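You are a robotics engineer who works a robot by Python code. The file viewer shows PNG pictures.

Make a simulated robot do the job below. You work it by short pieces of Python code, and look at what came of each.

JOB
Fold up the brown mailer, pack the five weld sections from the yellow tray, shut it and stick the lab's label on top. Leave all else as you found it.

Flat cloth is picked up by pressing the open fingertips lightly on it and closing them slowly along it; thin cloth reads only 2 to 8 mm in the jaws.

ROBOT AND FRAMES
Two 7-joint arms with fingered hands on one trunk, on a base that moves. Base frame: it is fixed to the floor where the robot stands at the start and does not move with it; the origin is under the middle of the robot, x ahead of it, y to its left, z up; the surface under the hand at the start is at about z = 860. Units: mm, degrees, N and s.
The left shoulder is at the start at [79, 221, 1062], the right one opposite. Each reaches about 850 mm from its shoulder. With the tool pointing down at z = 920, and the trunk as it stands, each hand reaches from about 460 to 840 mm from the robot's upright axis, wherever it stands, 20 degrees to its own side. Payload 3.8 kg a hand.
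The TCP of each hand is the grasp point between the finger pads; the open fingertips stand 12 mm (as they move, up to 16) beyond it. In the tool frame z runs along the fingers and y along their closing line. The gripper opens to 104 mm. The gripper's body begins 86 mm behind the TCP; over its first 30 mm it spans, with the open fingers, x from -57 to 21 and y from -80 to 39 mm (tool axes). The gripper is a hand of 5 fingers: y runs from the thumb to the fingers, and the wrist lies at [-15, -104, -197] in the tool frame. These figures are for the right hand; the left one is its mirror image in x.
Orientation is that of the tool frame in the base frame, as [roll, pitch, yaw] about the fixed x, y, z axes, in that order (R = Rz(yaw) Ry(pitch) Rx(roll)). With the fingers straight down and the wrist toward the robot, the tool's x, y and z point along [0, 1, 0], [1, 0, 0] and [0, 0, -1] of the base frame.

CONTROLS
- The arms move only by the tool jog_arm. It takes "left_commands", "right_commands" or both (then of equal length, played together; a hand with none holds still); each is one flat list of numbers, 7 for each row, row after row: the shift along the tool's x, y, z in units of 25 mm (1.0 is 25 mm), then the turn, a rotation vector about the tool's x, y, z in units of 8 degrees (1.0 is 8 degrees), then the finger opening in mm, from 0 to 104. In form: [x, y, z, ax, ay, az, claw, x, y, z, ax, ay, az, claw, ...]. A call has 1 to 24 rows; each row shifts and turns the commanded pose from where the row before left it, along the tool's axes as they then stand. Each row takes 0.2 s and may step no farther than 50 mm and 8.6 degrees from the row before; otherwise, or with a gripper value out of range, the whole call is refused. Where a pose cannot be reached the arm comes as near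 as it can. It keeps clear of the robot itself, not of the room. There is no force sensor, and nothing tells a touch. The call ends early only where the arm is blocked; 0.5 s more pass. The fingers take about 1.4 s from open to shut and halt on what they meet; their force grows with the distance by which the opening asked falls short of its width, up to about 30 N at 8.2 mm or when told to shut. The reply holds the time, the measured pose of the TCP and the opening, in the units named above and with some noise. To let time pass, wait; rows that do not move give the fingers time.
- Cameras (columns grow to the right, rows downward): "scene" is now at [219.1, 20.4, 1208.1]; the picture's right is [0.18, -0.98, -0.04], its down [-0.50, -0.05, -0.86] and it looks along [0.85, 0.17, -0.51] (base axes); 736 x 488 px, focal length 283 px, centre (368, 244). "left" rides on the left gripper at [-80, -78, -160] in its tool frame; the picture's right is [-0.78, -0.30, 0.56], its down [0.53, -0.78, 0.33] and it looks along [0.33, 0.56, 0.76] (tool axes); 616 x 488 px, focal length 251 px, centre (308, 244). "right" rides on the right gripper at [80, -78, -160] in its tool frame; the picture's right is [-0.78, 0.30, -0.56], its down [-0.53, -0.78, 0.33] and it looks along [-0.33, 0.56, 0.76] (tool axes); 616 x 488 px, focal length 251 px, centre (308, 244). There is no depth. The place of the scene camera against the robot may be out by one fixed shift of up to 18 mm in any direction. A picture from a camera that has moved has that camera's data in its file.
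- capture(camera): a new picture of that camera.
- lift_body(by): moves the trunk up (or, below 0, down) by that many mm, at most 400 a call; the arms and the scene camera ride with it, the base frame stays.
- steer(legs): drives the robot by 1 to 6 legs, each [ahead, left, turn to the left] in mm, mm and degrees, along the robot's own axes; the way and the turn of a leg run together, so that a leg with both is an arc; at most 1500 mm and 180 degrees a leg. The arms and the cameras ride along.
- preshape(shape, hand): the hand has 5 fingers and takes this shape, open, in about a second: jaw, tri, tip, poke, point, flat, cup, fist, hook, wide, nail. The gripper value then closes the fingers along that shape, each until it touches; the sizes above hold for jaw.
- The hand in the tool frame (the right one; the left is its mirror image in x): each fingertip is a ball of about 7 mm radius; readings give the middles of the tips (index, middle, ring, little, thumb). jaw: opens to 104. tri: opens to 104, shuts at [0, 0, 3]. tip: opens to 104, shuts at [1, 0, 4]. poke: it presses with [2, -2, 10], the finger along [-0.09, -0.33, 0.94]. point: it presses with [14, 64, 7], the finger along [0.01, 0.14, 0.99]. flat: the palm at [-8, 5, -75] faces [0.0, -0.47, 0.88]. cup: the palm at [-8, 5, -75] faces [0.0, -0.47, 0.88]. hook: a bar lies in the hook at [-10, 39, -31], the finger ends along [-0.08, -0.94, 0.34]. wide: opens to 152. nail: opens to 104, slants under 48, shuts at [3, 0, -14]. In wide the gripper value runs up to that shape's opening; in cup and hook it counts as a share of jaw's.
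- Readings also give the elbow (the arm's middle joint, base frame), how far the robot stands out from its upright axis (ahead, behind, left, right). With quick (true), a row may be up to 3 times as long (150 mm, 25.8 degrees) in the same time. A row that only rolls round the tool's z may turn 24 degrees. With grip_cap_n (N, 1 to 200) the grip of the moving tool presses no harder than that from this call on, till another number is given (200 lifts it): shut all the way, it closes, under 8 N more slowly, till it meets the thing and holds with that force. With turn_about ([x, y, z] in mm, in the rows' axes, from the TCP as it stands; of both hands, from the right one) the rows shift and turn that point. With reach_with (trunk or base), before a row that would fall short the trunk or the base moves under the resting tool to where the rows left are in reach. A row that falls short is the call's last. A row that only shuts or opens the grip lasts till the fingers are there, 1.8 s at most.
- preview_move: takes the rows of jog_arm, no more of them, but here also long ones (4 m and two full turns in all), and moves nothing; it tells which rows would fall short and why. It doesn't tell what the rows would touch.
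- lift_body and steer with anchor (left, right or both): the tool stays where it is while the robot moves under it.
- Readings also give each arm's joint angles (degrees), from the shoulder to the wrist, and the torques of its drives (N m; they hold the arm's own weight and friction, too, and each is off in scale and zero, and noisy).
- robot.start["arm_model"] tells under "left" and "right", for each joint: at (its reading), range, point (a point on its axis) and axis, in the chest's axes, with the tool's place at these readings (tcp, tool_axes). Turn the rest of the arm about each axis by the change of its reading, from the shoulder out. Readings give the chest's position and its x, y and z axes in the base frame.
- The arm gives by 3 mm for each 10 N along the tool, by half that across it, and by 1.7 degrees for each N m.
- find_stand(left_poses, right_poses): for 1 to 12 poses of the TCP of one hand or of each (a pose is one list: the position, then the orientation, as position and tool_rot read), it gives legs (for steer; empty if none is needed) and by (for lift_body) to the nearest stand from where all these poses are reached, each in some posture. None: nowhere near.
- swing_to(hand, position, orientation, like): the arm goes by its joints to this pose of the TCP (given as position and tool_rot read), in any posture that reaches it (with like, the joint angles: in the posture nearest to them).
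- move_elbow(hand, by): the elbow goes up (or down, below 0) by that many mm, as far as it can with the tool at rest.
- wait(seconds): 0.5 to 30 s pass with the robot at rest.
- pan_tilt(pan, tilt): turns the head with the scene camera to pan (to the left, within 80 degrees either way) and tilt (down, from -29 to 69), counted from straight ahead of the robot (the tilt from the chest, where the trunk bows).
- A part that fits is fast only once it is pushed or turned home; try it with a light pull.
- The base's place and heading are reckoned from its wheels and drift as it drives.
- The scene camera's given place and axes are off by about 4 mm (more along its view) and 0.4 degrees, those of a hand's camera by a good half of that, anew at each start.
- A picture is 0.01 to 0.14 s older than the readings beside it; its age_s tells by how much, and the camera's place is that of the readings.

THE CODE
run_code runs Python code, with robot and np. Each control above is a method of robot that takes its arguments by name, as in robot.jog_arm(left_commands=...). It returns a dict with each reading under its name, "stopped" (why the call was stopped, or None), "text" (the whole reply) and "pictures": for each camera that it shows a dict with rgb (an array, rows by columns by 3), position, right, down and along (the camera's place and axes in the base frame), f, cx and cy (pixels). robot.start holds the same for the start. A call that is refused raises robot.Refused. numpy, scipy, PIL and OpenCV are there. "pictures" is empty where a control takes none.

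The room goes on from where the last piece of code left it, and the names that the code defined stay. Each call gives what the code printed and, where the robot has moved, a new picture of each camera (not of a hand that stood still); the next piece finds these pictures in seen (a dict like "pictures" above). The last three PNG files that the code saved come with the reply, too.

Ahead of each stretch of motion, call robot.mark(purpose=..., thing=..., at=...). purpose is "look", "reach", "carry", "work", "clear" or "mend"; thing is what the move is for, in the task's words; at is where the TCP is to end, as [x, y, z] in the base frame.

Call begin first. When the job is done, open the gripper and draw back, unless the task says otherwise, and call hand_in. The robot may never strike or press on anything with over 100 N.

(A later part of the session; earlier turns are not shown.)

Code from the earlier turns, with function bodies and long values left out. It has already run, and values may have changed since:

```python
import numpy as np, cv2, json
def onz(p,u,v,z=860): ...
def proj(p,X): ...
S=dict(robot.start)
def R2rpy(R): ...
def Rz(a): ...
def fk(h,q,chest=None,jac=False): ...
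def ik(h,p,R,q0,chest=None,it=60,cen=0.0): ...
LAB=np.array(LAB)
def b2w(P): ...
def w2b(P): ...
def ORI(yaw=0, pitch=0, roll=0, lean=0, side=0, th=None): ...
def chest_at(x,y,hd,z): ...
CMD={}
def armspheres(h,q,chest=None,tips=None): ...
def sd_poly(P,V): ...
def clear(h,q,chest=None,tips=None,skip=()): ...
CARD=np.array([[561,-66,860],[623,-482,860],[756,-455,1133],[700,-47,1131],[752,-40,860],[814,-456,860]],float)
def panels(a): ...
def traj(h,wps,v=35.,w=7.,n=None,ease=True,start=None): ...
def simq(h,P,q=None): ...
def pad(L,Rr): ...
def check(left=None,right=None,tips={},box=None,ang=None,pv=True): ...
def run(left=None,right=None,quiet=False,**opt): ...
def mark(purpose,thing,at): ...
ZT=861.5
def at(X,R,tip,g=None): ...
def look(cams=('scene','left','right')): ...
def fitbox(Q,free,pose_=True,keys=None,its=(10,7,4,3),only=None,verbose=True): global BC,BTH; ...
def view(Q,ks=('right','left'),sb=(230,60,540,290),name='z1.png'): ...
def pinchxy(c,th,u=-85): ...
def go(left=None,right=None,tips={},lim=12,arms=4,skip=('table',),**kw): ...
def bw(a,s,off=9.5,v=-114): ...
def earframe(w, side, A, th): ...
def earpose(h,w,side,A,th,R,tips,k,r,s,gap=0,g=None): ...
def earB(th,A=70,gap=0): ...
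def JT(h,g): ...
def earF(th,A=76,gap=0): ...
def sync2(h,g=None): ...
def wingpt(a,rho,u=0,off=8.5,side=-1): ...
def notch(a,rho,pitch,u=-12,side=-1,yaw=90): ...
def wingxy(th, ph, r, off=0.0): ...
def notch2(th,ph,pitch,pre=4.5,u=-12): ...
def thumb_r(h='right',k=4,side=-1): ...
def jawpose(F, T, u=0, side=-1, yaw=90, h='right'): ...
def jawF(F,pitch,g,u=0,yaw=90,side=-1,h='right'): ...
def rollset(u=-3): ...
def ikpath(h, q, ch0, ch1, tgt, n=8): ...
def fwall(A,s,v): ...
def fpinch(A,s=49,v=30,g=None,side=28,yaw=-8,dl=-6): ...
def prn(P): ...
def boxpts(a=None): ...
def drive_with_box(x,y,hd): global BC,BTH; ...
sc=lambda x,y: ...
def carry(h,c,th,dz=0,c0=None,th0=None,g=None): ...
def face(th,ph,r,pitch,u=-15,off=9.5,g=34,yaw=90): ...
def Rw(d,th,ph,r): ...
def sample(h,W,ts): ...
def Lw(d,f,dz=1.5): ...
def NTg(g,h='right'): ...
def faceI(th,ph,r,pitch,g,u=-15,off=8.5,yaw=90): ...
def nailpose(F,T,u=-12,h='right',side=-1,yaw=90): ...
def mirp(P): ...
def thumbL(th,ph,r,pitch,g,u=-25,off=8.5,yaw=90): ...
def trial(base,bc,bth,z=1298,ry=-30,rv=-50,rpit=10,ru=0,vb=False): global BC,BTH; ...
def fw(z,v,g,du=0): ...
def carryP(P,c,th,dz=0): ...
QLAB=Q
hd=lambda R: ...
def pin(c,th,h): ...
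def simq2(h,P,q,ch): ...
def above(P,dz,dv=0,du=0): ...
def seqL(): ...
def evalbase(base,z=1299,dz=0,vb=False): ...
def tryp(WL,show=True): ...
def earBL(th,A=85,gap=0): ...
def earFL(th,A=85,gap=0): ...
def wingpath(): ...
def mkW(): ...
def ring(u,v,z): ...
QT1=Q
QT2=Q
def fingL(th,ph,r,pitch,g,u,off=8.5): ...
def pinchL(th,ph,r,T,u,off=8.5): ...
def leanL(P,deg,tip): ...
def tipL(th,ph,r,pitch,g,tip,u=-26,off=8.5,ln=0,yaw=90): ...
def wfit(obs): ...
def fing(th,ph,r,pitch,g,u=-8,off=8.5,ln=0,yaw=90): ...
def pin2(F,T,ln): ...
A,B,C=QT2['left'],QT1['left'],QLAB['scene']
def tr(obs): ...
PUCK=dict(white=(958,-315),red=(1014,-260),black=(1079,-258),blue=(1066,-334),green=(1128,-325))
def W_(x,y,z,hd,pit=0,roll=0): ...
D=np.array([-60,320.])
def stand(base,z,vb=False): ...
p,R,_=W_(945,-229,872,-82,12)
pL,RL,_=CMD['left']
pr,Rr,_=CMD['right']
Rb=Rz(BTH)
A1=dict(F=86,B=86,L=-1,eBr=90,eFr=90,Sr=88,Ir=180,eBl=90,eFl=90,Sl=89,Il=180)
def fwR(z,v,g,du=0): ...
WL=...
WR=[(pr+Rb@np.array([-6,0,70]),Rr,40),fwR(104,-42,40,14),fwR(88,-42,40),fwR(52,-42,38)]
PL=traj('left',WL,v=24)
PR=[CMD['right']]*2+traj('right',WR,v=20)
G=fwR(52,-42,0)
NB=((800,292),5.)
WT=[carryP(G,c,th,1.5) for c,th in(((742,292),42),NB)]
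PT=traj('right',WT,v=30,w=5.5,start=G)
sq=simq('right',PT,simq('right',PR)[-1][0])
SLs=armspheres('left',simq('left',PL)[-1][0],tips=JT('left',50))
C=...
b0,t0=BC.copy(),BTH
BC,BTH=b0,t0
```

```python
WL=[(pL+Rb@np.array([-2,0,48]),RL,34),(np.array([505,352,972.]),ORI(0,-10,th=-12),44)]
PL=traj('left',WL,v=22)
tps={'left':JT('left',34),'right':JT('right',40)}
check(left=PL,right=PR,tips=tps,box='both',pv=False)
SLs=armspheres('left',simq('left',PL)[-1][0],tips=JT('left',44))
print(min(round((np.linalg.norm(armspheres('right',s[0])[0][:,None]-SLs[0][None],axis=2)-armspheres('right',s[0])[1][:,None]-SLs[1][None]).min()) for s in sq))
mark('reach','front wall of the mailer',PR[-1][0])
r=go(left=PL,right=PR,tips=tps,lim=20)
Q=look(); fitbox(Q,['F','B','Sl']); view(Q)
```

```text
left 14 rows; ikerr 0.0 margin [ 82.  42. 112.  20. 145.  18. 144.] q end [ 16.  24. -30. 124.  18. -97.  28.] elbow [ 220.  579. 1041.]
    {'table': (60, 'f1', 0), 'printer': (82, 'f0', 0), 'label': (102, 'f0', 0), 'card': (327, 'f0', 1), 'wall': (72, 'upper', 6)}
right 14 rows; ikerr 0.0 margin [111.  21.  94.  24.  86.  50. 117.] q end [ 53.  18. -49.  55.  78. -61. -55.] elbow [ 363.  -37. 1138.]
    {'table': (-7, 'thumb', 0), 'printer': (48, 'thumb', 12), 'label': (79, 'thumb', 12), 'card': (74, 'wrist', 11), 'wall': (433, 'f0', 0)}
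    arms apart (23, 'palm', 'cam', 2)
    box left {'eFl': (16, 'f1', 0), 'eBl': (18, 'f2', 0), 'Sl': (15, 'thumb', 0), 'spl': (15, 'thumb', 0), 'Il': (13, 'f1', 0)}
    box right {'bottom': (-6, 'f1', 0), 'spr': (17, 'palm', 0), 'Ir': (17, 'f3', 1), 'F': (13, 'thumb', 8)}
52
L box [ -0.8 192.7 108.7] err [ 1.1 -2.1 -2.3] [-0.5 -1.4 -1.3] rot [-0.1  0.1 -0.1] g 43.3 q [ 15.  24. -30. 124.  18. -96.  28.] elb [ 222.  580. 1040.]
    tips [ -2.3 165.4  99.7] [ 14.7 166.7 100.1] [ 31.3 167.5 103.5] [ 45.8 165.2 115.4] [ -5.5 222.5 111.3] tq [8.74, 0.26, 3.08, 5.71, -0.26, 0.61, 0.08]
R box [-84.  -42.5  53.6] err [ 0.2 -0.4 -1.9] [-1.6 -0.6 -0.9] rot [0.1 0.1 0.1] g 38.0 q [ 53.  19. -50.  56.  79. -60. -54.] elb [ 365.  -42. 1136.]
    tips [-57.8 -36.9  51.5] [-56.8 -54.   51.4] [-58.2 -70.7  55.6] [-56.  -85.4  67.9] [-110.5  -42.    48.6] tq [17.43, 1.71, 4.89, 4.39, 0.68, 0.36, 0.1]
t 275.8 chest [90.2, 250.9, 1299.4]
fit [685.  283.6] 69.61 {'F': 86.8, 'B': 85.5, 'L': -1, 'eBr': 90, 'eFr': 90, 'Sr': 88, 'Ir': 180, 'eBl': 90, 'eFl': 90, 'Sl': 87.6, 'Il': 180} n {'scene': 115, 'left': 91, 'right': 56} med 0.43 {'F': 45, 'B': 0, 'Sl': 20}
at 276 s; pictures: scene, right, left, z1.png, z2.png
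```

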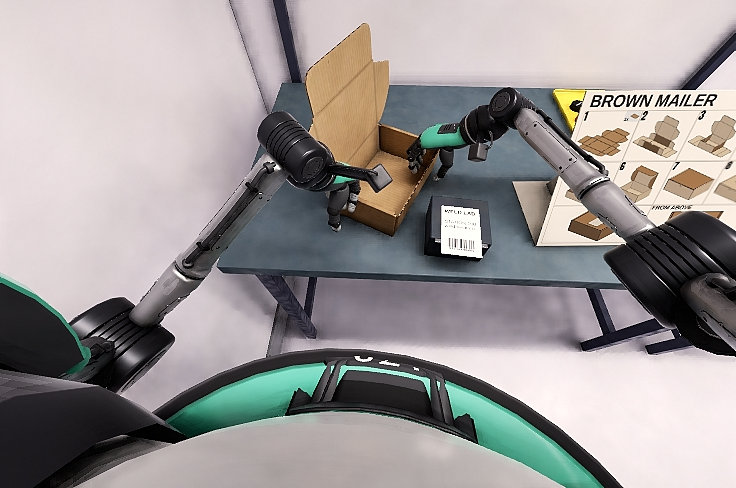

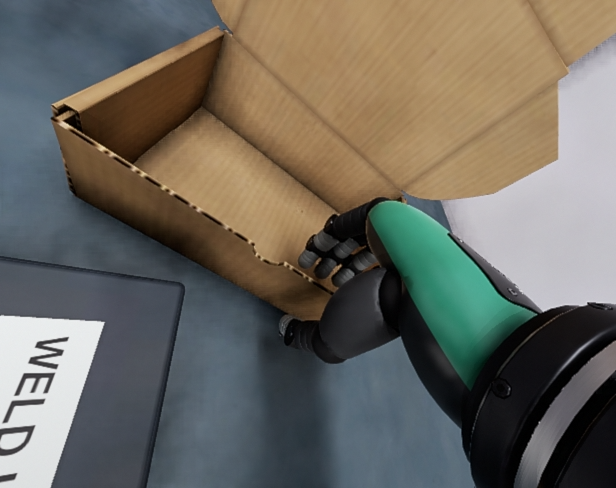

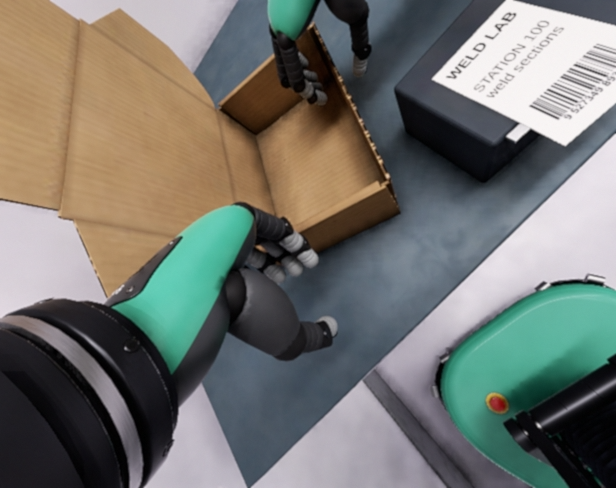

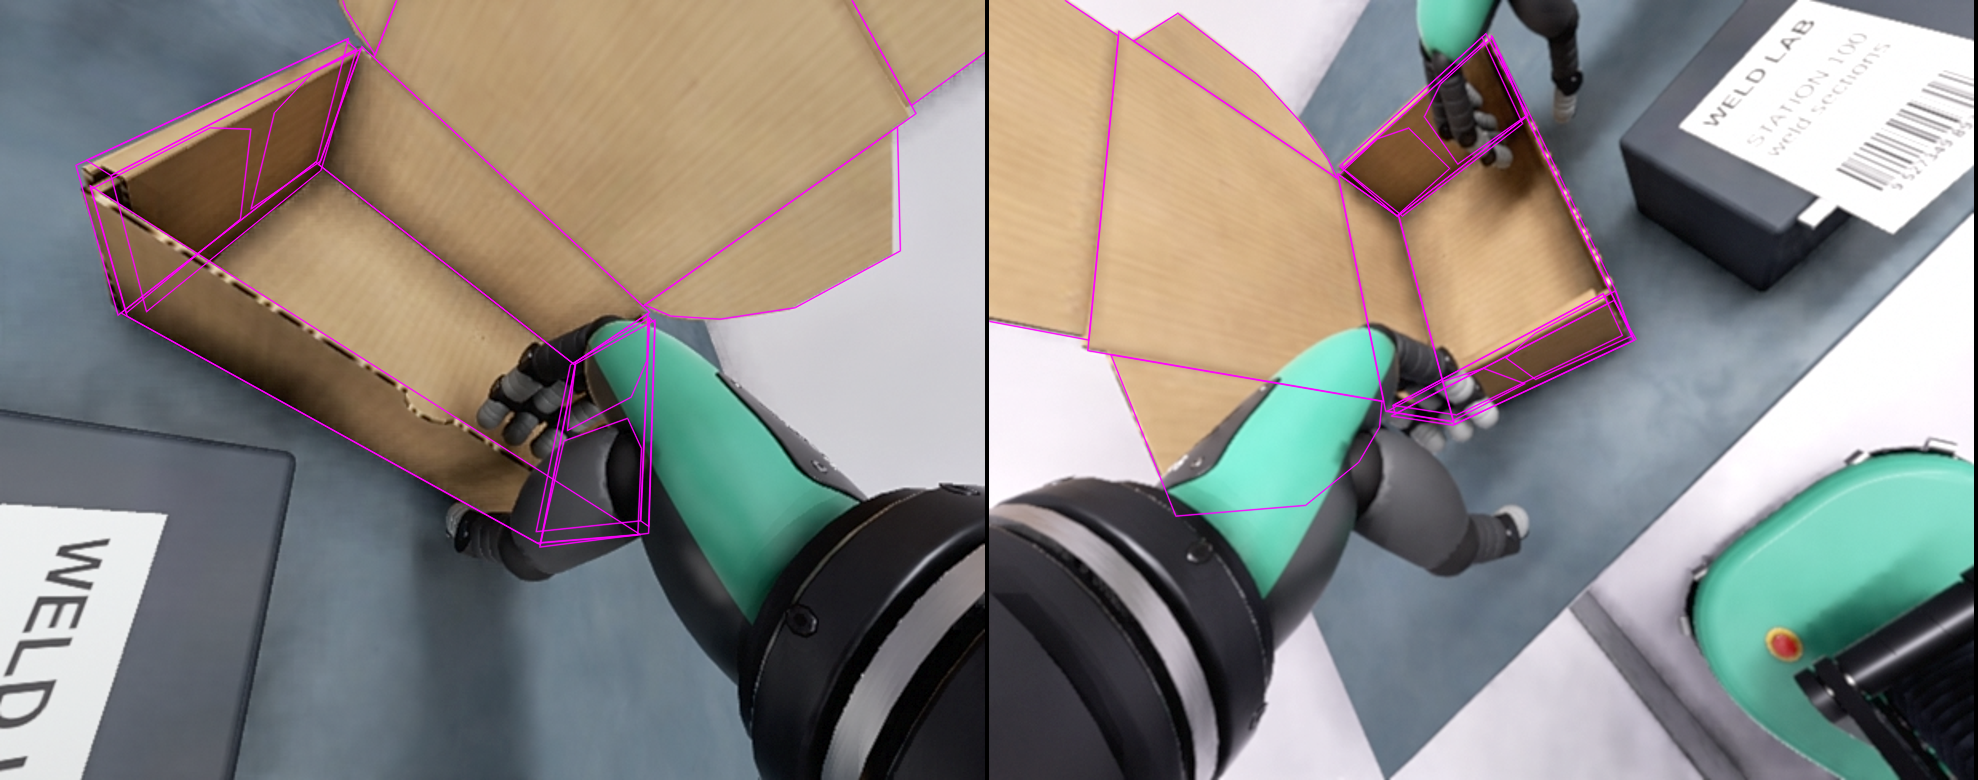

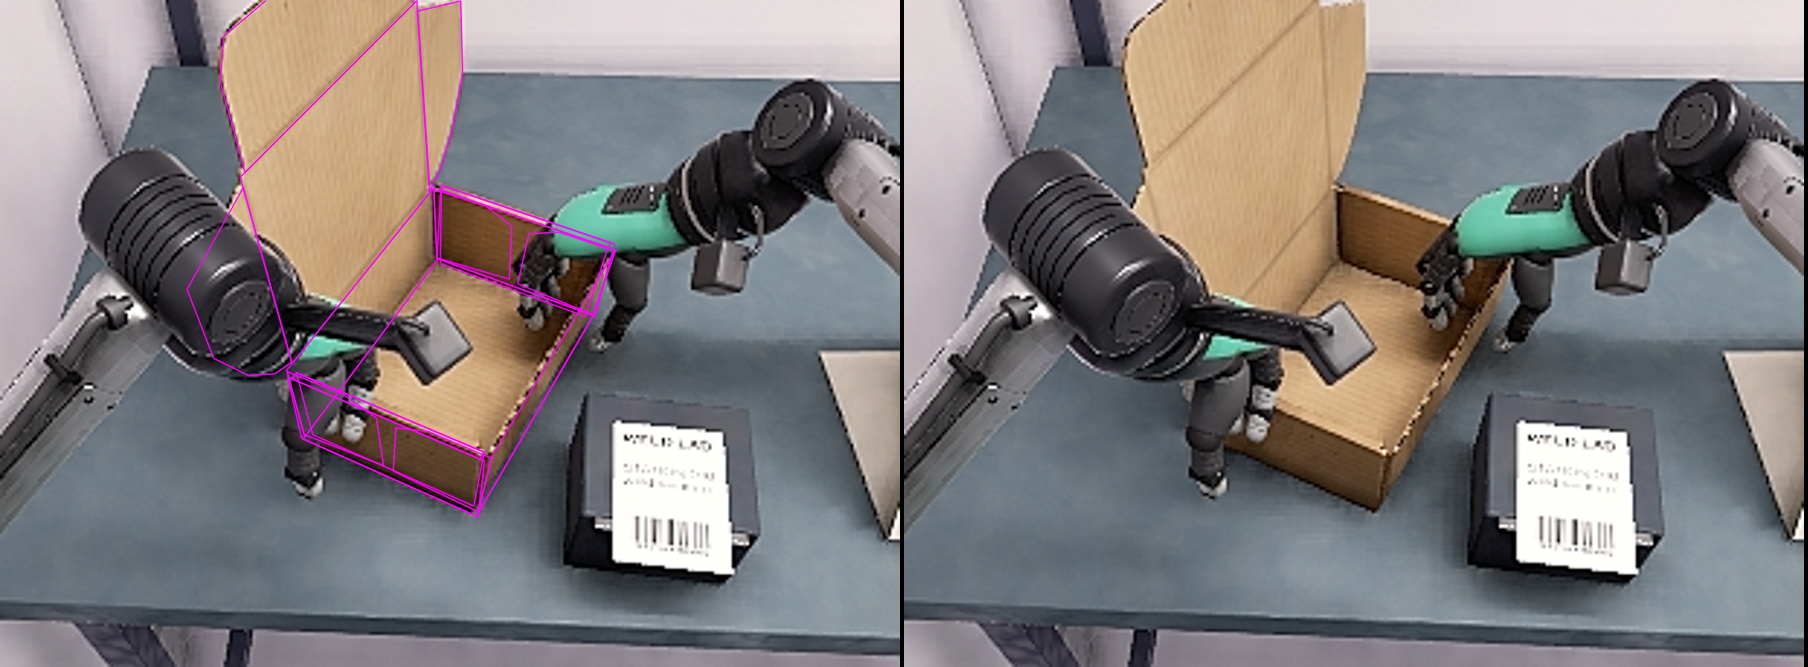

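```python
p,R,g=CMD['right']; G=(p,R,0.)
mark('reach','front wall of the mailer',p)
run(right=[G],quiet=True)
WT=[carryP(G,c,th,1.5) for c,th in(((742,292),43),((800,299),7))]
PT=traj('right',WT,v=30,w=5.5)
mark('carry','mailer, square to the table',WT[-1][0])
r=go(right=PT,tips={'right':JT('right',3)})
Q=look(); BC=np.array([800,299.]); BTH=5
fitbox(Q,['F','B'],its=(14,10,6,3)); view(Q)
```

```text
L box [  1.5 191.  108.5] err [ 1.1 -2.1 -2.6] [-0.9 -1.1 -1.4] rot [-0.   0.1 -0.1] g 43.3 q [ 15.  24. -30. 124.  18. -97.  28.] elb [ 224.  581. 1042.]
    tips [ -0.1 163.6  99.4] [ 16.9 164.9  99.8] [ 33.6 165.7 103.2] [ 48.1 163.4 115.1] [ -3.2 220.7 111.2] tq [9.15, -0.28, 3.0, 5.63, -0.27, 0.58, 0.04]
R box [-21.5 -50.2  55.7] err [ 0.9  0.2 -1.2] [-0.6  0.8 -0.5] rot [-0.   0.1  0.1] g 0.0 q [ 48.  10. -55.  68.  16. -61.  42.] elb [ 356.    8. 1113.]
    tips [-12.9 -54.4  51.7] [-27.8 -60.5  53.1] [-44.7 -65.5  56.6] [-58.3 -70.9  67.1] [-22.2 -45.6  53.3] tq [17.03, -0.13, 4.59, 4.66, -0.58, 0.41, 0.14]
t 281.2 chest [90.2, 251.1, 1298.8]
fit [803.2 292.9] -1.93 {'F': 73.5, 'B': 81.7, 'L': -1, 'eBr': 90, 'eFr': 90, 'Sr': 88, 'Ir': 180, 'eBl': 90, 'eFl': 90, 'Sl': 87.6, 'Il': 180} n {'scene': 108, 'left': 56, 'right': 57} med 0.7 {'F': 0, 'B': 0}
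at 281 s; pictures: scene, right, z1.png, z2.png
```

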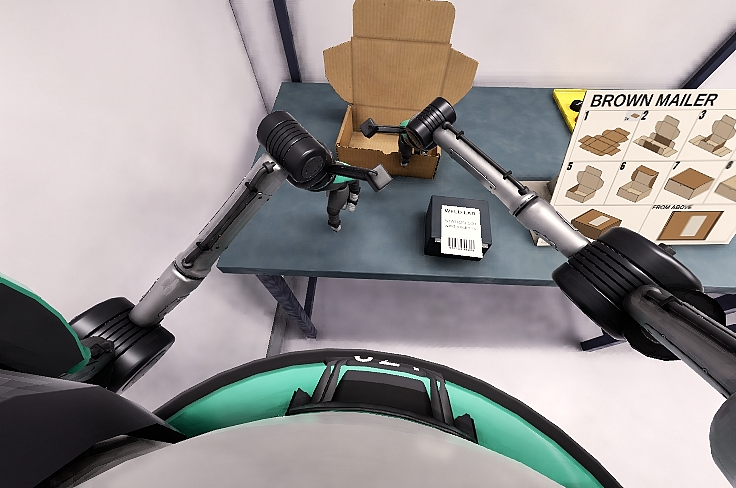

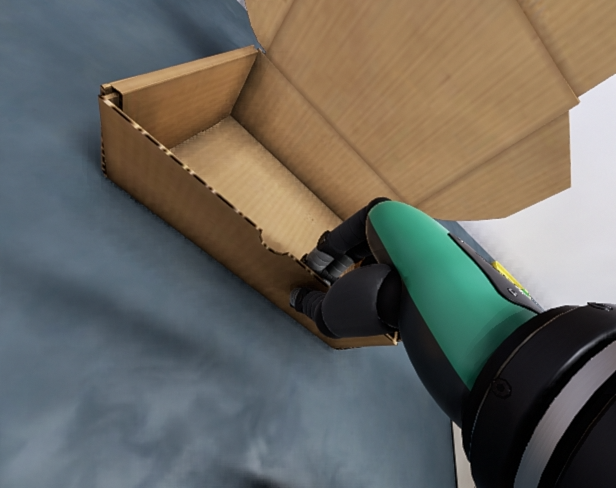

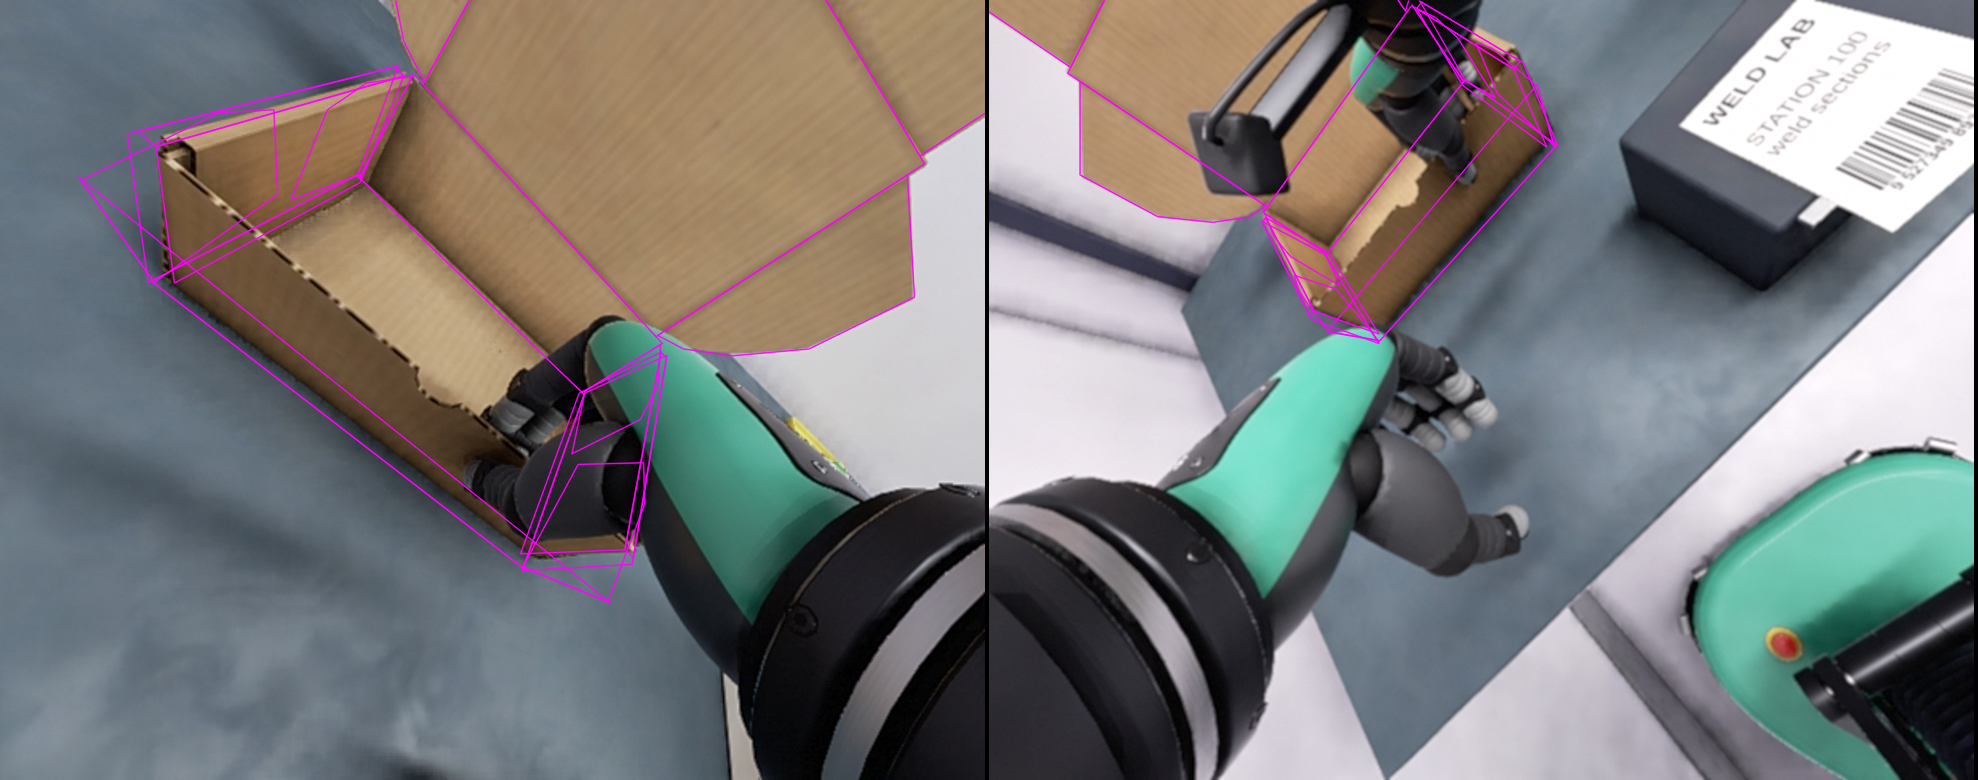

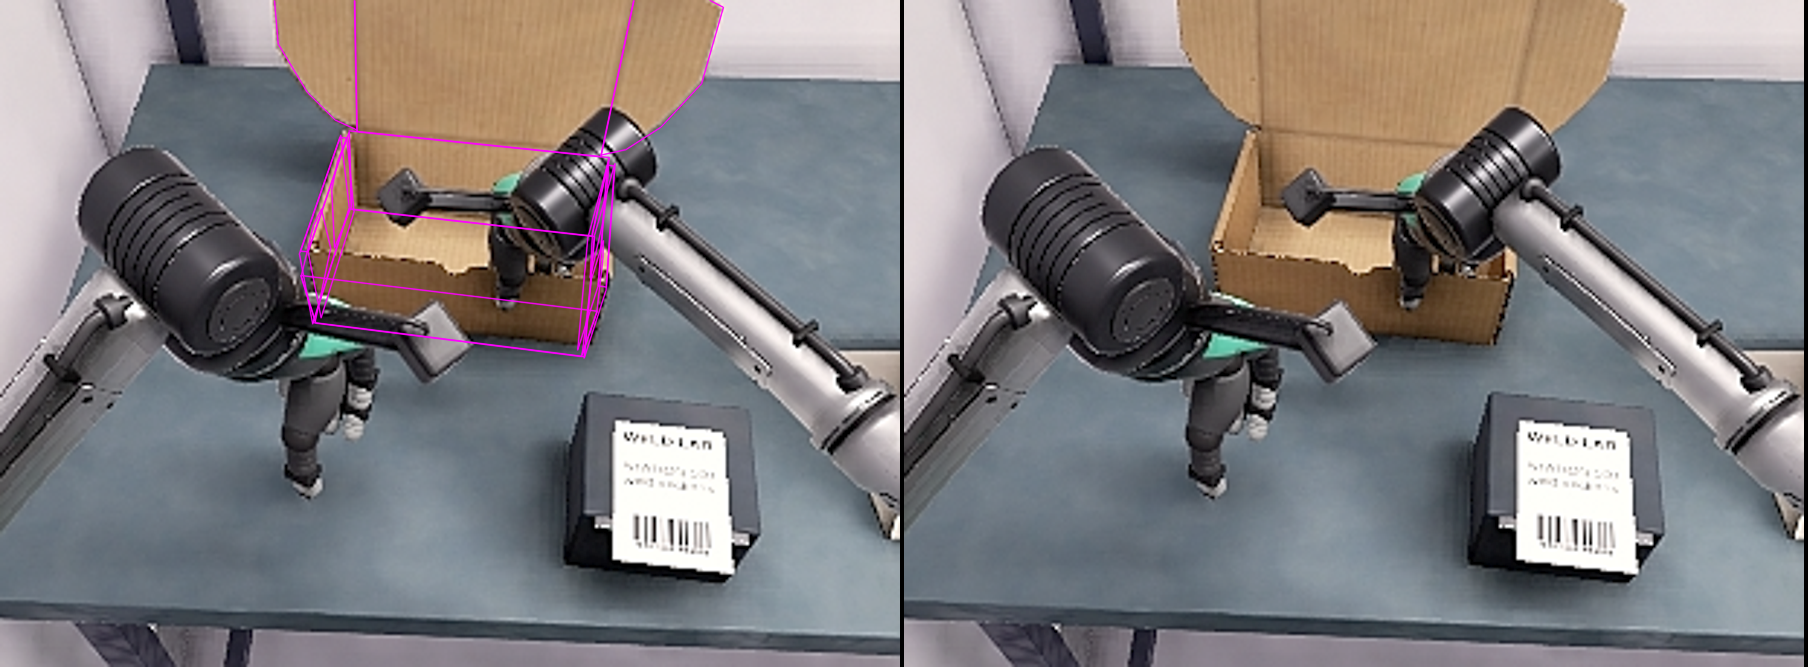

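```python
BC=np.array([806,291.]); BTH=-1.5; ANG=dict(A1)
pr,Rr,_=CMD['right']; sync2('left',44.)
WR=[(pr+[-2,0,50],Rr,34),(np.array([610,150,1000.]),ORI(0,0,th=20),40),(np.array([470,40,985.]),ORI(0,-6,th=35),40)]
PR=[(pr+[0,0,-2],Rr,28.)]+traj('right',WR,v=34,start=(pr+[0,0,-2],Rr,28.))
STB=(268,55,-66)
def basepath(b0,b1,n=12):
    x0,y0,h0=b0; dt=b1[2]-h0; d=Rz(-(h0+dt/2))@np.array([b1[0]-x0,b1[1]-y0,0.]); k=1 if abs(dt)<.1 else np.radians(dt/2)/np.sin(np.radians(dt/2)); d=d*k; o=[]; P=np.array([x0,y0,0.]); m=20
    for i in range(n*m):
        P=P+Rz(h0+dt*(i+.5)/(n*m))@d/(n*m)
        if (i+1)%m==0: o.append((P[0],P[1],h0+dt*(i+1)/(n*m)))
    return o
def boxclear(C,rr): return min((round((sd_poly(w2b(C),V)-rr).min()),n) for n,V in panels(A1).items())
def simdrive(AP,vb=True):
    PL=[CMD['left']]*5+traj('left',[AP],v=34); sq=simq('left',PL); q=sq[-1][0]; qr=simq('right',PR)[-1][0]
    print('reach',q.round(),round(sq[-1][1]),min(clear('left',s[0])['wall'][0] for s in sq))
    for b in basepath(S['robot x, y, heading'],STB,6):
        ch=chest_at(*b,1299); q,e,a,pts=ik('left',AP[0],AP[1],q,ch); C,rr,nn=armspheres('left',q,ch); cl=clear('left',q,ch); cr=clear('right',qr,ch)
        print(np.round(b),q.round(),round(e),pts[3].round(),'L',{k:cl[k][0] for k in('wall','card','printer')},boxclear(C,rr),'R',{k:cr[k][0] for k in('card','printer','table')})
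    return PL,q
AP=(np.array([785,200,1050.]),ORI(0,42,th=-45),44.)
PL,qe=simdrive(AP)
check(left=PL,right=PR,box='both')
```

```text
reach [ 47.  10. -39.  64.  74. -24. -42.] 0 73
[153. 237. -11.] [ 31.  29. -32.  90.  55. -23. -15.] 0 [ 382.  550. 1084.] L {'wall': 113, 'card': 232, 'printer': 163} (68, 'L') R {'card': 126, 'printer': 107, 'table': 113}
[189. 211. -22.] [  7.  44. -13. 110.  44. -22.   1.] 0 [ 403.  576. 1087.] L {'wall': 89, 'card': 232, 'printer': 163} (68, 'L') R {'card': 152, 'printer': 185, 'table': 119}
[220. 179. -33.] [-31.  48.  18. 124.  41. -15.   9.] 0 [ 408.  585. 1122.] L {'wall': 80, 'card': 232, 'printer': 163} (68, 'L') R {'card': 196, 'printer': 267, 'table': 138}
[244. 141. -44.] [-65.  36.  44. 133.  81.  -3. -26.] 0 [ 397.  563. 1189.] L {'wall': 101, 'card': 232, 'printer': 163} (68, 'L') R {'card': 250, 'printer': 348, 'table': 174}
[260.  99. -55.] [-60.   0.  59. 134. 116. -30. -70.] 0 [ 327.  434. 1145.] L {'wall': 224, 'card': 232, 'printer': 163} (68, 'L') R {'card': 313, 'printer': 419, 'table': 224}
[268.  55. -66.] [-61. -17.  74. 127. 130. -45. -82.] 0 [ 320.  337. 1156.] L {'wall': 320, 'card': 232, 'printer': 163} (68, 'L') R {'card': 385, 'printer': 474, 'table': 289}
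left 16 rows; ikerr 0.0 margin [ 81.  33. 108.  20.  90.  18. 130.] q end [ 47.  10. -39.  64.  74. -24. -42.] elbow [ 353.  505. 1110.]
    {'table': (93, 'f0', 0), 'printer': (94, 'f0', 8), 'label': (115, 'f0', 8), 'card': (232, 'f0', 15), 'wall': (73, 'upper', 0)}
right 16 rows; ikerr 0.0 margin [ 83.  32.  92.  11. 104.  40. 129.] q end [ 17.  77. -34. 133.  60. -56.  17.] elbow [ 177. -250. 1224.]
    {'table': (45, 'f0', 0), 'printer': (47, 'f0', 11), 'label': (47, 'f0', 11), 'card': (122, 'f3', 10), 'wall': (400, 'cam', 0)}
    arms apart (41, 'cam', 'cam', 7)
    box left {}
    box right {'F': (-7, 'thumb', 1)}
    preview: every row is in reach | left fingertips at the last pose, as now bent (base frame): [[797.0, 179.0, 1067.0], [809.0, 191.0, 1067.0], [820.0, 204.0, 1071.0], [826.0, 220.0, 1081.0], [770.0, 215.0, 1029.0]] | right fingertips at the last pose, as now bent (base frame): [[472.0, 48.0, 979.0], [481.0, 33.0, 981.0], [488.0, 19.0, 984.0], [497.0, 7.0, 996.0], [466.0, 37.0, 983.0]]
at 281 s; pictures: scene
```

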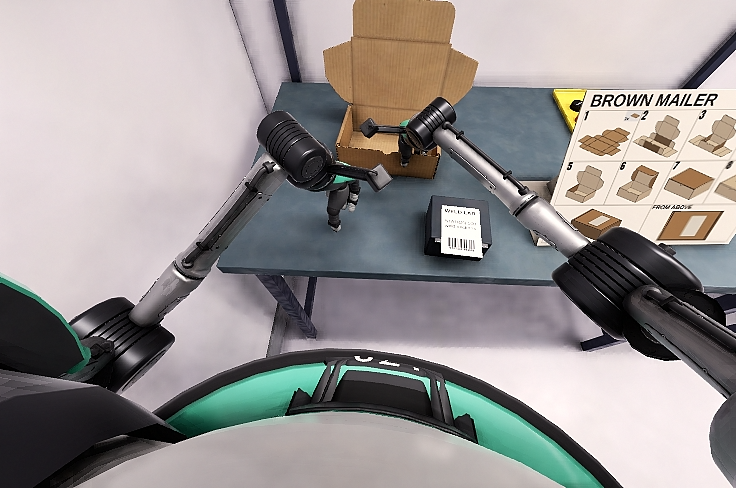

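```python
ST1=(250,85,-17); ST2=(268,55,-63)
RIDE=(np.array([645,452,990.]),ORI(0,4,th=-8),44.)
PL=[CMD['left']]*2+traj('left',[RIDE],v=30); sq=simq('left',PL); ql=sq[-1][0]; qr=simq('right',PR)[-1][0]
print(ql.round(),sq[-1][3][3].round(),min(clear('left',s[0])['wall'][0] for s in sq))
for b in basepath(S['robot x, y, heading'],ST1,5):
    ch=chest_at(*b,1299); C,rr,nn=armspheres('left',ql,ch); cl=clear('left',ql,ch); cr=clear('right',qr,ch)
    print(np.round(b),fk('left',ql,ch)[0].round(),'L',{k:cl[k][0] for k in('wall','card','printer')},boxclear(C,rr),'R',{k:cr[k][0] for k in('card','printer','table')})
AP=(np.array([895,-55,935.]),ORI(0,14,th=-62),44.)
p0,R0=fk('left',ql,ch)[:2]; T=traj('left',[(np.array([865,30,975.]),ORI(0,10,th=-42),44.),AP],start=(p0,R0,44.)); sq=simq2('left',T,ql,ch); q=sq[-1][0]
print('reach',q.round(),round(sq[-1][1]),min(clear('left',s[0],ch)['card'] for s in sq),min(boxclear(*armspheres('left',s[0],ch)[:2]) for s in sq))
for b in basepath(ST1,ST2,4):
    ch=chest_at(*b,1299); q,e,a,pts=ik('left',AP[0],AP[1],q,ch); C,rr,nn=armspheres('left',q,ch); cl=clear('left',q,ch); cr=clear('right',qr,ch)
    print(np.round(b),q.round(),round(e),pts[3].round(),'L',{k:cl[k] for k in('card','printer')},boxclear(C,rr),'R',{k:cr[k][0] for k in('card','printer','table')})
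cur=AP; D=np.array([-60,310.])
for nm,P in [('pinch',W_(950,-228,872,-82,12)),('pend',W_(950+D[0],-228+D[1],872,-82,12)),('up',W_(890,60,930,-60,5))]+[(k,W_(v[0]+D[0],v[1]+D[1],874,-35)) for k,v in PUCK.items()]+[('over',W_(805,230,975,0)),('pl1',W_(805,230,875,0)),('pl2',W_(800,330,875,0))]:
    sq=simq2('left',traj('left',[P],start=cur),q,ch); q=sq[-1][0]; cur=P; C,rr,nn=armspheres('left',q,ch); cl=clear('left',q,ch)
    print(nm,q.round(),round(sq[-1][1]),sq[-1][3][3].round(),min(clear('left',s[0],ch)['card'] for s in sq),cl['printer'],boxclear(C,rr))
```

```text
[ 22.  29. -18. 107.  24. -76.  17.] [ 247.  604. 1064.] 48
[144. 225.  -3.] [683. 395. 990.] L {'wall': 86, 'card': 371, 'printer': 199} (42, 'F') R {'card': 108, 'printer': 77, 'table': 113}
[174. 193.  -7.] [722. 330. 990.] L {'wall': 132, 'card': 305, 'printer': 152} (47, 'F') R {'card': 90, 'printer': 120, 'table': 113}
[201. 158. -10.] [756. 262. 990.] L {'wall': 181, 'card': 238, 'printer': 127} (38, 'F') R {'card': 86, 'printer': 170, 'table': 113}
[227. 122. -14.] [787. 193. 990.] L {'wall': 232, 'card': 171, 'printer': 137} (40, 'Ir') R {'card': 85, 'printer': 223, 'table': 113}
[250.  85. -17.] [814. 122. 990.] L {'wall': 286, 'card': 104, 'printer': 156} (23, 'Dr') R {'card': 88, 'printer': 278, 'table': 113}
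reach [ 49.   9. -30.  50.  57. -48. -40.] 0 (56, 'cam') (3, 'Dr')
[257.  79. -28.] [ 35.  26. -24.  72.  56. -49. -28.] 0 [ 579.  287. 1090.] L {'card': (68, 'cam'), 'printer': (117, 'fore')} (29, 'Dr') R {'card': 150, 'printer': 335, 'table': 115}
[262.  72. -40.] [ 18.  41. -14.  87.  58. -46. -19.] 0 [ 605.  316. 1091.] L {'card': (68, 'cam'), 'printer': (127, 'fore')} (29, 'Dr') R {'card': 218, 'printer': 390, 'table': 148}
[266.  64. -52.] [ -9.  54.   5.  98.  62. -38. -11.] 0 [ 632.  339. 1125.] L {'card': (68, 'cam'), 'printer': (160, 'fore')} (29, 'Dr') R {'card': 290, 'printer': 429, 'table': 203}
[268.  55. -63.] [-41.  51.  33. 106.  67. -33. -11.] 0 [ 636.  338. 1154.] L {'card': (68, 'cam'), 'printer': (178, 'fore')} (29, 'Dr') R {'card': 365, 'printer': 466, 'table': 270}
pinch [ 28.  45. -16.  51.  88. -44. -57.] 0 [ 706.  128. 1123.] (69, 'cam') (145, 'upper') (72, 'Dr')
pend [-49.  45.  41.  86. 114. -49. -78.] 0 [ 608.  362. 1158.] (97, 'fore') (162, 'cam') (-32, 'Dr')
up [-65.  49.  50. 108.  82. -35. -21.] 0 [ 610.  387. 1210.] (136, 'cam') (183, 'cam') (-7, 'Dr')
white [-43.  57.  25. 105.  36. -44.  41.] 0 [ 655.  334. 1171.] (82, 'cam') (177, 'fore') (42, 'Dr')
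red [-50.  60.  32.  94.  52. -35.  26.] 0 [ 663.  340. 1195.] (93, 'cam') (207, 'fore') (-33, 'Dr')
black [-40.  72.  19.  77.  71. -28.  14.] 0 [ 705.  301. 1218.] (174, 'cam') (242, 'fore') (-17, 'Dr')
blue [-14.  73.  -5.  78.  58. -33.  29.] 0 [ 721.  266. 1205.] (180, 'cam') (234, 'fore') (2, 'Dr')
green [  9.  65. -13.  57.  70. -36.   3.] 0 [ 726.  222. 1176.] (187, 'fore') (204, 'upper') (1, 'Dr')
over [-65.   7.  64. 138.  36. -62.  38.] 0 [ 411.  401. 1171.] (127, 'cam') (151, 'thumb') (36, 'L')
pl1 [-58.   5.  50. 126.  23. -51.  37.] 0 [ 406.  379. 1135.] (162, 'cam') (118, 'cuff') (1, 'bottom')
pl2 [-65.   2.  59. 117.  42. -41.  19.] 0 [ 383.  391. 1166.] (188, 'cam') (126, 'cam') (1, 'bottom')
at 281 s; pictures: none, as the robot has not moved
```

```python
BCn,BTHn=BC.copy(),BTH
def plan(bc,bth,ST,AP,D,pk,hdp=-28):
    global BC,BTH
    BC=np.array(bc,float);BTH=bth
    sq=simq('left',traj('left',[(np.array([660,290,1000.]),ORI(0,6,th=-25),44.),AP],v=34)); q=sq[-1][0]
    print('reach',q.round(),round(sq[-1][1]),min(clear('left',s[0])['wall'][0] for s in sq),min(boxclear(*armspheres('left',s[0])[:2]) for s in sq))
    for b in basepath(S['robot x, y, heading'],ST,5):
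        ch=chest_at(*b,1299); q,e,a,pts=ik('left',AP[0],AP[1],q,ch); C,rr,nn=armspheres('left',q,ch); cl=clear('left',q,ch); cr=clear('right',qr,ch)
        print('  ',np.round(b),q.round(),round(e),pts[3].round(),'L',{k:cl[k][0] for k in('wall','printer')},'R',{k:cr[k][0] for k in('card','printer')})
    cur=AP
    L=[('via',W_(890,-20,935,-58,14)),('pinch',W_(950,-228,872,*pk)),('pend',W_(950+D[0],-228+D[1],872,pk[0]+10,pk[1]-3)),('up',W_(880,50,930,-45,5))]
    for (k,v),pl in zip(PUCK.items(),((-10,60),(-10,0),(30,-30),(-30,-60),(30,30))):
        L+=[(k,W_(v[0]+D[0],v[1]+D[1],874,hdp-(20 if k=='white' else 0))),('up',W_(v[0]+D[0],v[1]+D[1],940,hdp)),('mid',W_(820,170,975,-10)),('over',W_(*b2w((*pl,110)),5)),('pl',W_(*b2w((*pl,14)),5)),('over',W_(*b2w((*pl,110)),5)),('mid',W_(820,170,975,-10))]
    for nm,P in L:
        sq=simq2('left',traj('left',[P],start=cur),q,ch); q=sq[-1][0]; cur=P
        if nm not in('up','over'): print('  ',nm,q.round(),round(max(s[1] for s in sq)),sq[-1][3][3].round(),min(clear('left',s[0],ch)['card'] for s in sq),min(boxclear(*armspheres('left',s[0],ch)[:2]) for s in sq))
    BC,BTH=BCn.copy(),BTHn
plan((785,342),15,(270,35,-50),(np.array([765,135,925.]),ORI(0,20,th=-38),44.),(-85,290),(-75,16))
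```

```text
reach [ 50.  -9. -40.  40.  35. -29. -14.] 0 77 (6, 'F')
   [159. 224. -10.] [ 32.  11. -35.  76.  23. -40.   3.] 0 [ 383.  450. 1063.] L {'wall': 209, 'printer': 89} R {'card': 117, 'printer': 111}
   [199. 185. -20.] [ 14.  27. -24. 100.  20. -43.  12.] 0 [ 407.  476. 1046.] L {'wall': 189, 'printer': 89} R {'card': 136, 'printer': 196}
   [231. 140. -30.] [-12.  41.  -7. 117.  18. -40.  23.] 0 [ 428.  498. 1074.] L {'wall': 169, 'printer': 89} R {'card': 173, 'printer': 286}
   [255.  89. -40.] [-46.  41.  20. 128.  18. -30.  30.] 0 [ 430.  492. 1134.] L {'wall': 175, 'printer': 89} R {'card': 222, 'printer': 375}
   [270.  35. -50.] [-65.  19.  38. 132.  46. -20.  -4.] 0 [ 379.  421. 1168.] L {'wall': 242, 'printer': 89} R {'card': 281, 'printer': 443}
   via [-27.  60.  15. 104.  65. -31.  -6.] 0 [ 618.  364. 1163.] (79, 'cam') (40, 'Sr')
   pinch [ 40.  32. -24.  44.  83. -40. -58.] 0 [ 674.  122. 1118.] (70, 'fore') (90, 'Dr')
   pend [-45.  59.  22.  98. 103. -23. -50.] 0 [ 591.  395. 1182.] (86, 'fore') (50, 'Dr')
   white [ -5.  72. -19. 100.  47. -36.  31.] 0 [ 669.  331. 1195.] (62, 'cam') (86, 'Dr')
   mid [-62.  39.  52. 133.  36. -62.  46.] 0 [ 487.  436. 1187.] (24, 'cam') (42, 'Dr')
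   pl [-58.   5.  60. 114.  46. -45.   8.] 0 [ 332.  384. 1138.] (313, 'upper') (1, 'bottom')
   mid [-48.  29.  48. 133.  33. -70.  33.] 0 [ 462.  403. 1124.] (118, 'cam') (22, 'Sr')
   red [-12.  50.   8.  95.  35. -52.  26.] 0 [ 611.  322. 1111.] (89, 'cam') (29, 'Dr')
   mid [-49.  30.  48. 133.  33. -70.  34.] 0 [ 464.  406. 1128.] (80, 'cam') (28, 'Dr')
   pl [-56.   8.  54. 120.  34. -48.  21.] 0 [ 348.  385. 1129.] (264, 'cam') (1, 'bottom')
   mid [-49.  31.  49. 133.  33. -69.  35.] 0 [ 465.  407. 1130.] (118, 'cam') (21, 'Ir')
   black [  3.  54.  -2.  78.  43. -48.  18.] 0 [ 650.  291. 1126.] (103, 'cam') (18, 'Dr')
   mid [-52.  33.  49. 133.  34. -68.  38.] 0 [ 470.  416. 1144.] (101, 'cam') (17, 'Dr')
   pl [-54.  19.  51. 115.  32. -50.  30.] 0 [ 401.  402. 1129.] (248, 'cam') (-3, 'B')
   mid [-53.  33.  49. 133.  34. -67.  38.] 0 [ 471.  417. 1146.] (118, 'cam') (8, 'L')
   blue [ 16.  50. -15.  76.  36. -51.  27.] 0 [ 665.  248. 1118.] (79, 'cam') (30, 'Dr')
   mid [-57.  36.  50. 133.  35. -65.  42.] 0 [ 478.  427. 1165.] (75, 'cam') (29, 'Dr')
   pl [-59.  13.  45. 126.  21. -51.  40.] 0 [ 367.  401. 1140.] (201, 'cam') (1, 'bottom')
   mid [-55.  34.  50. 133.  34. -66.  40.] 0 [ 474.  422. 1155.] (118, 'cam') (20, 'Ir')
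   green [ 31.  48. -21.  56.  44. -46.  13.] 0 [ 688.  205. 1134.] (94, 'cam') (21, 'Dr')
   mid [-60.  38.  51. 133.  35. -63.  45.] 0 [ 484.  433. 1179.] (93, 'cam') (20, 'Dr')
   pl [-58.  15.  57. 111.  42. -45.  18.] 0 [ 380.  406. 1142.] (304, 'cam') (-3, 'B')
   mid [-53.  33.  49. 133.  34. -67.  38.] 0 [ 471.  417. 1147.] (118, 'cam') (8, 'L')
at 281 s; pictures: none, as the robot has not moved
```

```python
p,R,g=CMD['right']; print(p,hd(R))
WT=[(np.array([710,274,p[2]-1.5]),Rz(17)@R,0.),(np.array([716,282,p[2]-2]),Rz(23)@R,0.)]
PT=traj('right',WT,v=12,w=4)
mark('carry','mailer, clear of the lane to the tray',WT[-1][0])
r=go(right=PT,tips={'right':JT('right',3)})
Q=look(); BC=np.array([787,342.]); BTH=15; ANG=dict(A1)
fitbox(Q,['B'],its=(14,10,6,3)); view(Q)
```

```text
[725.  245.6 918. ] 6.960290886875964
L box [-300.7   53.4  108.7] err [ 0.8  1.  -0.6] [-0.3  0.5  0.9] rot [0. 0. 0.] g 43.3 q [ 15.  24. -30. 124.  18. -96.  28.] elb [ 221.  580. 1041.]
    tips [-275.4   43.    99.6] [-271.1   59.5   99.9] [-266.4   75.6  103.4] [-259.6   88.5  115.3] [-330.4   58.5  111.3] tq [9.35, 0.03, 2.73, 5.38, -0.22, 0.61, 0.04]
R box [-89.6 -11.6  54.5] err [-0.4 -0.  -0.5] [ 0.6 -0.5  0.5] rot [0.2 0.1 0.2] g 0.0 q [ 52.  10. -58.  64.  35. -50.  16.] elb [ 365.    6. 1125.]
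    tips [-86.6  -2.   50.8] [-79.4 -18.   52. ] [-73.9 -33.6  56. ] [-65.7 -46.8  68.2] [-94.2 -12.7  52.2] tq [17.21, -1.25, 4.57, 4.71, -0.02, 0.78, 0.04]
t 283.0 chest [90.2, 251.6, 1300.1]
fit [784.  351.2] 16.02 {'F': 86, 'B': 85.0, 'L': -1, 'eBr': 90, 'eFr': 90, 'Sr': 88, 'Ir': 180, 'eBl': 90, 'eFl': 90, 'Sl': 89, 'Il': 180} n {'scene': 92, 'left': 63, 'right': 73} med 0.64 {'B': 0}
at 283 s; pictures: scene, right, z1.png, z2.png
```

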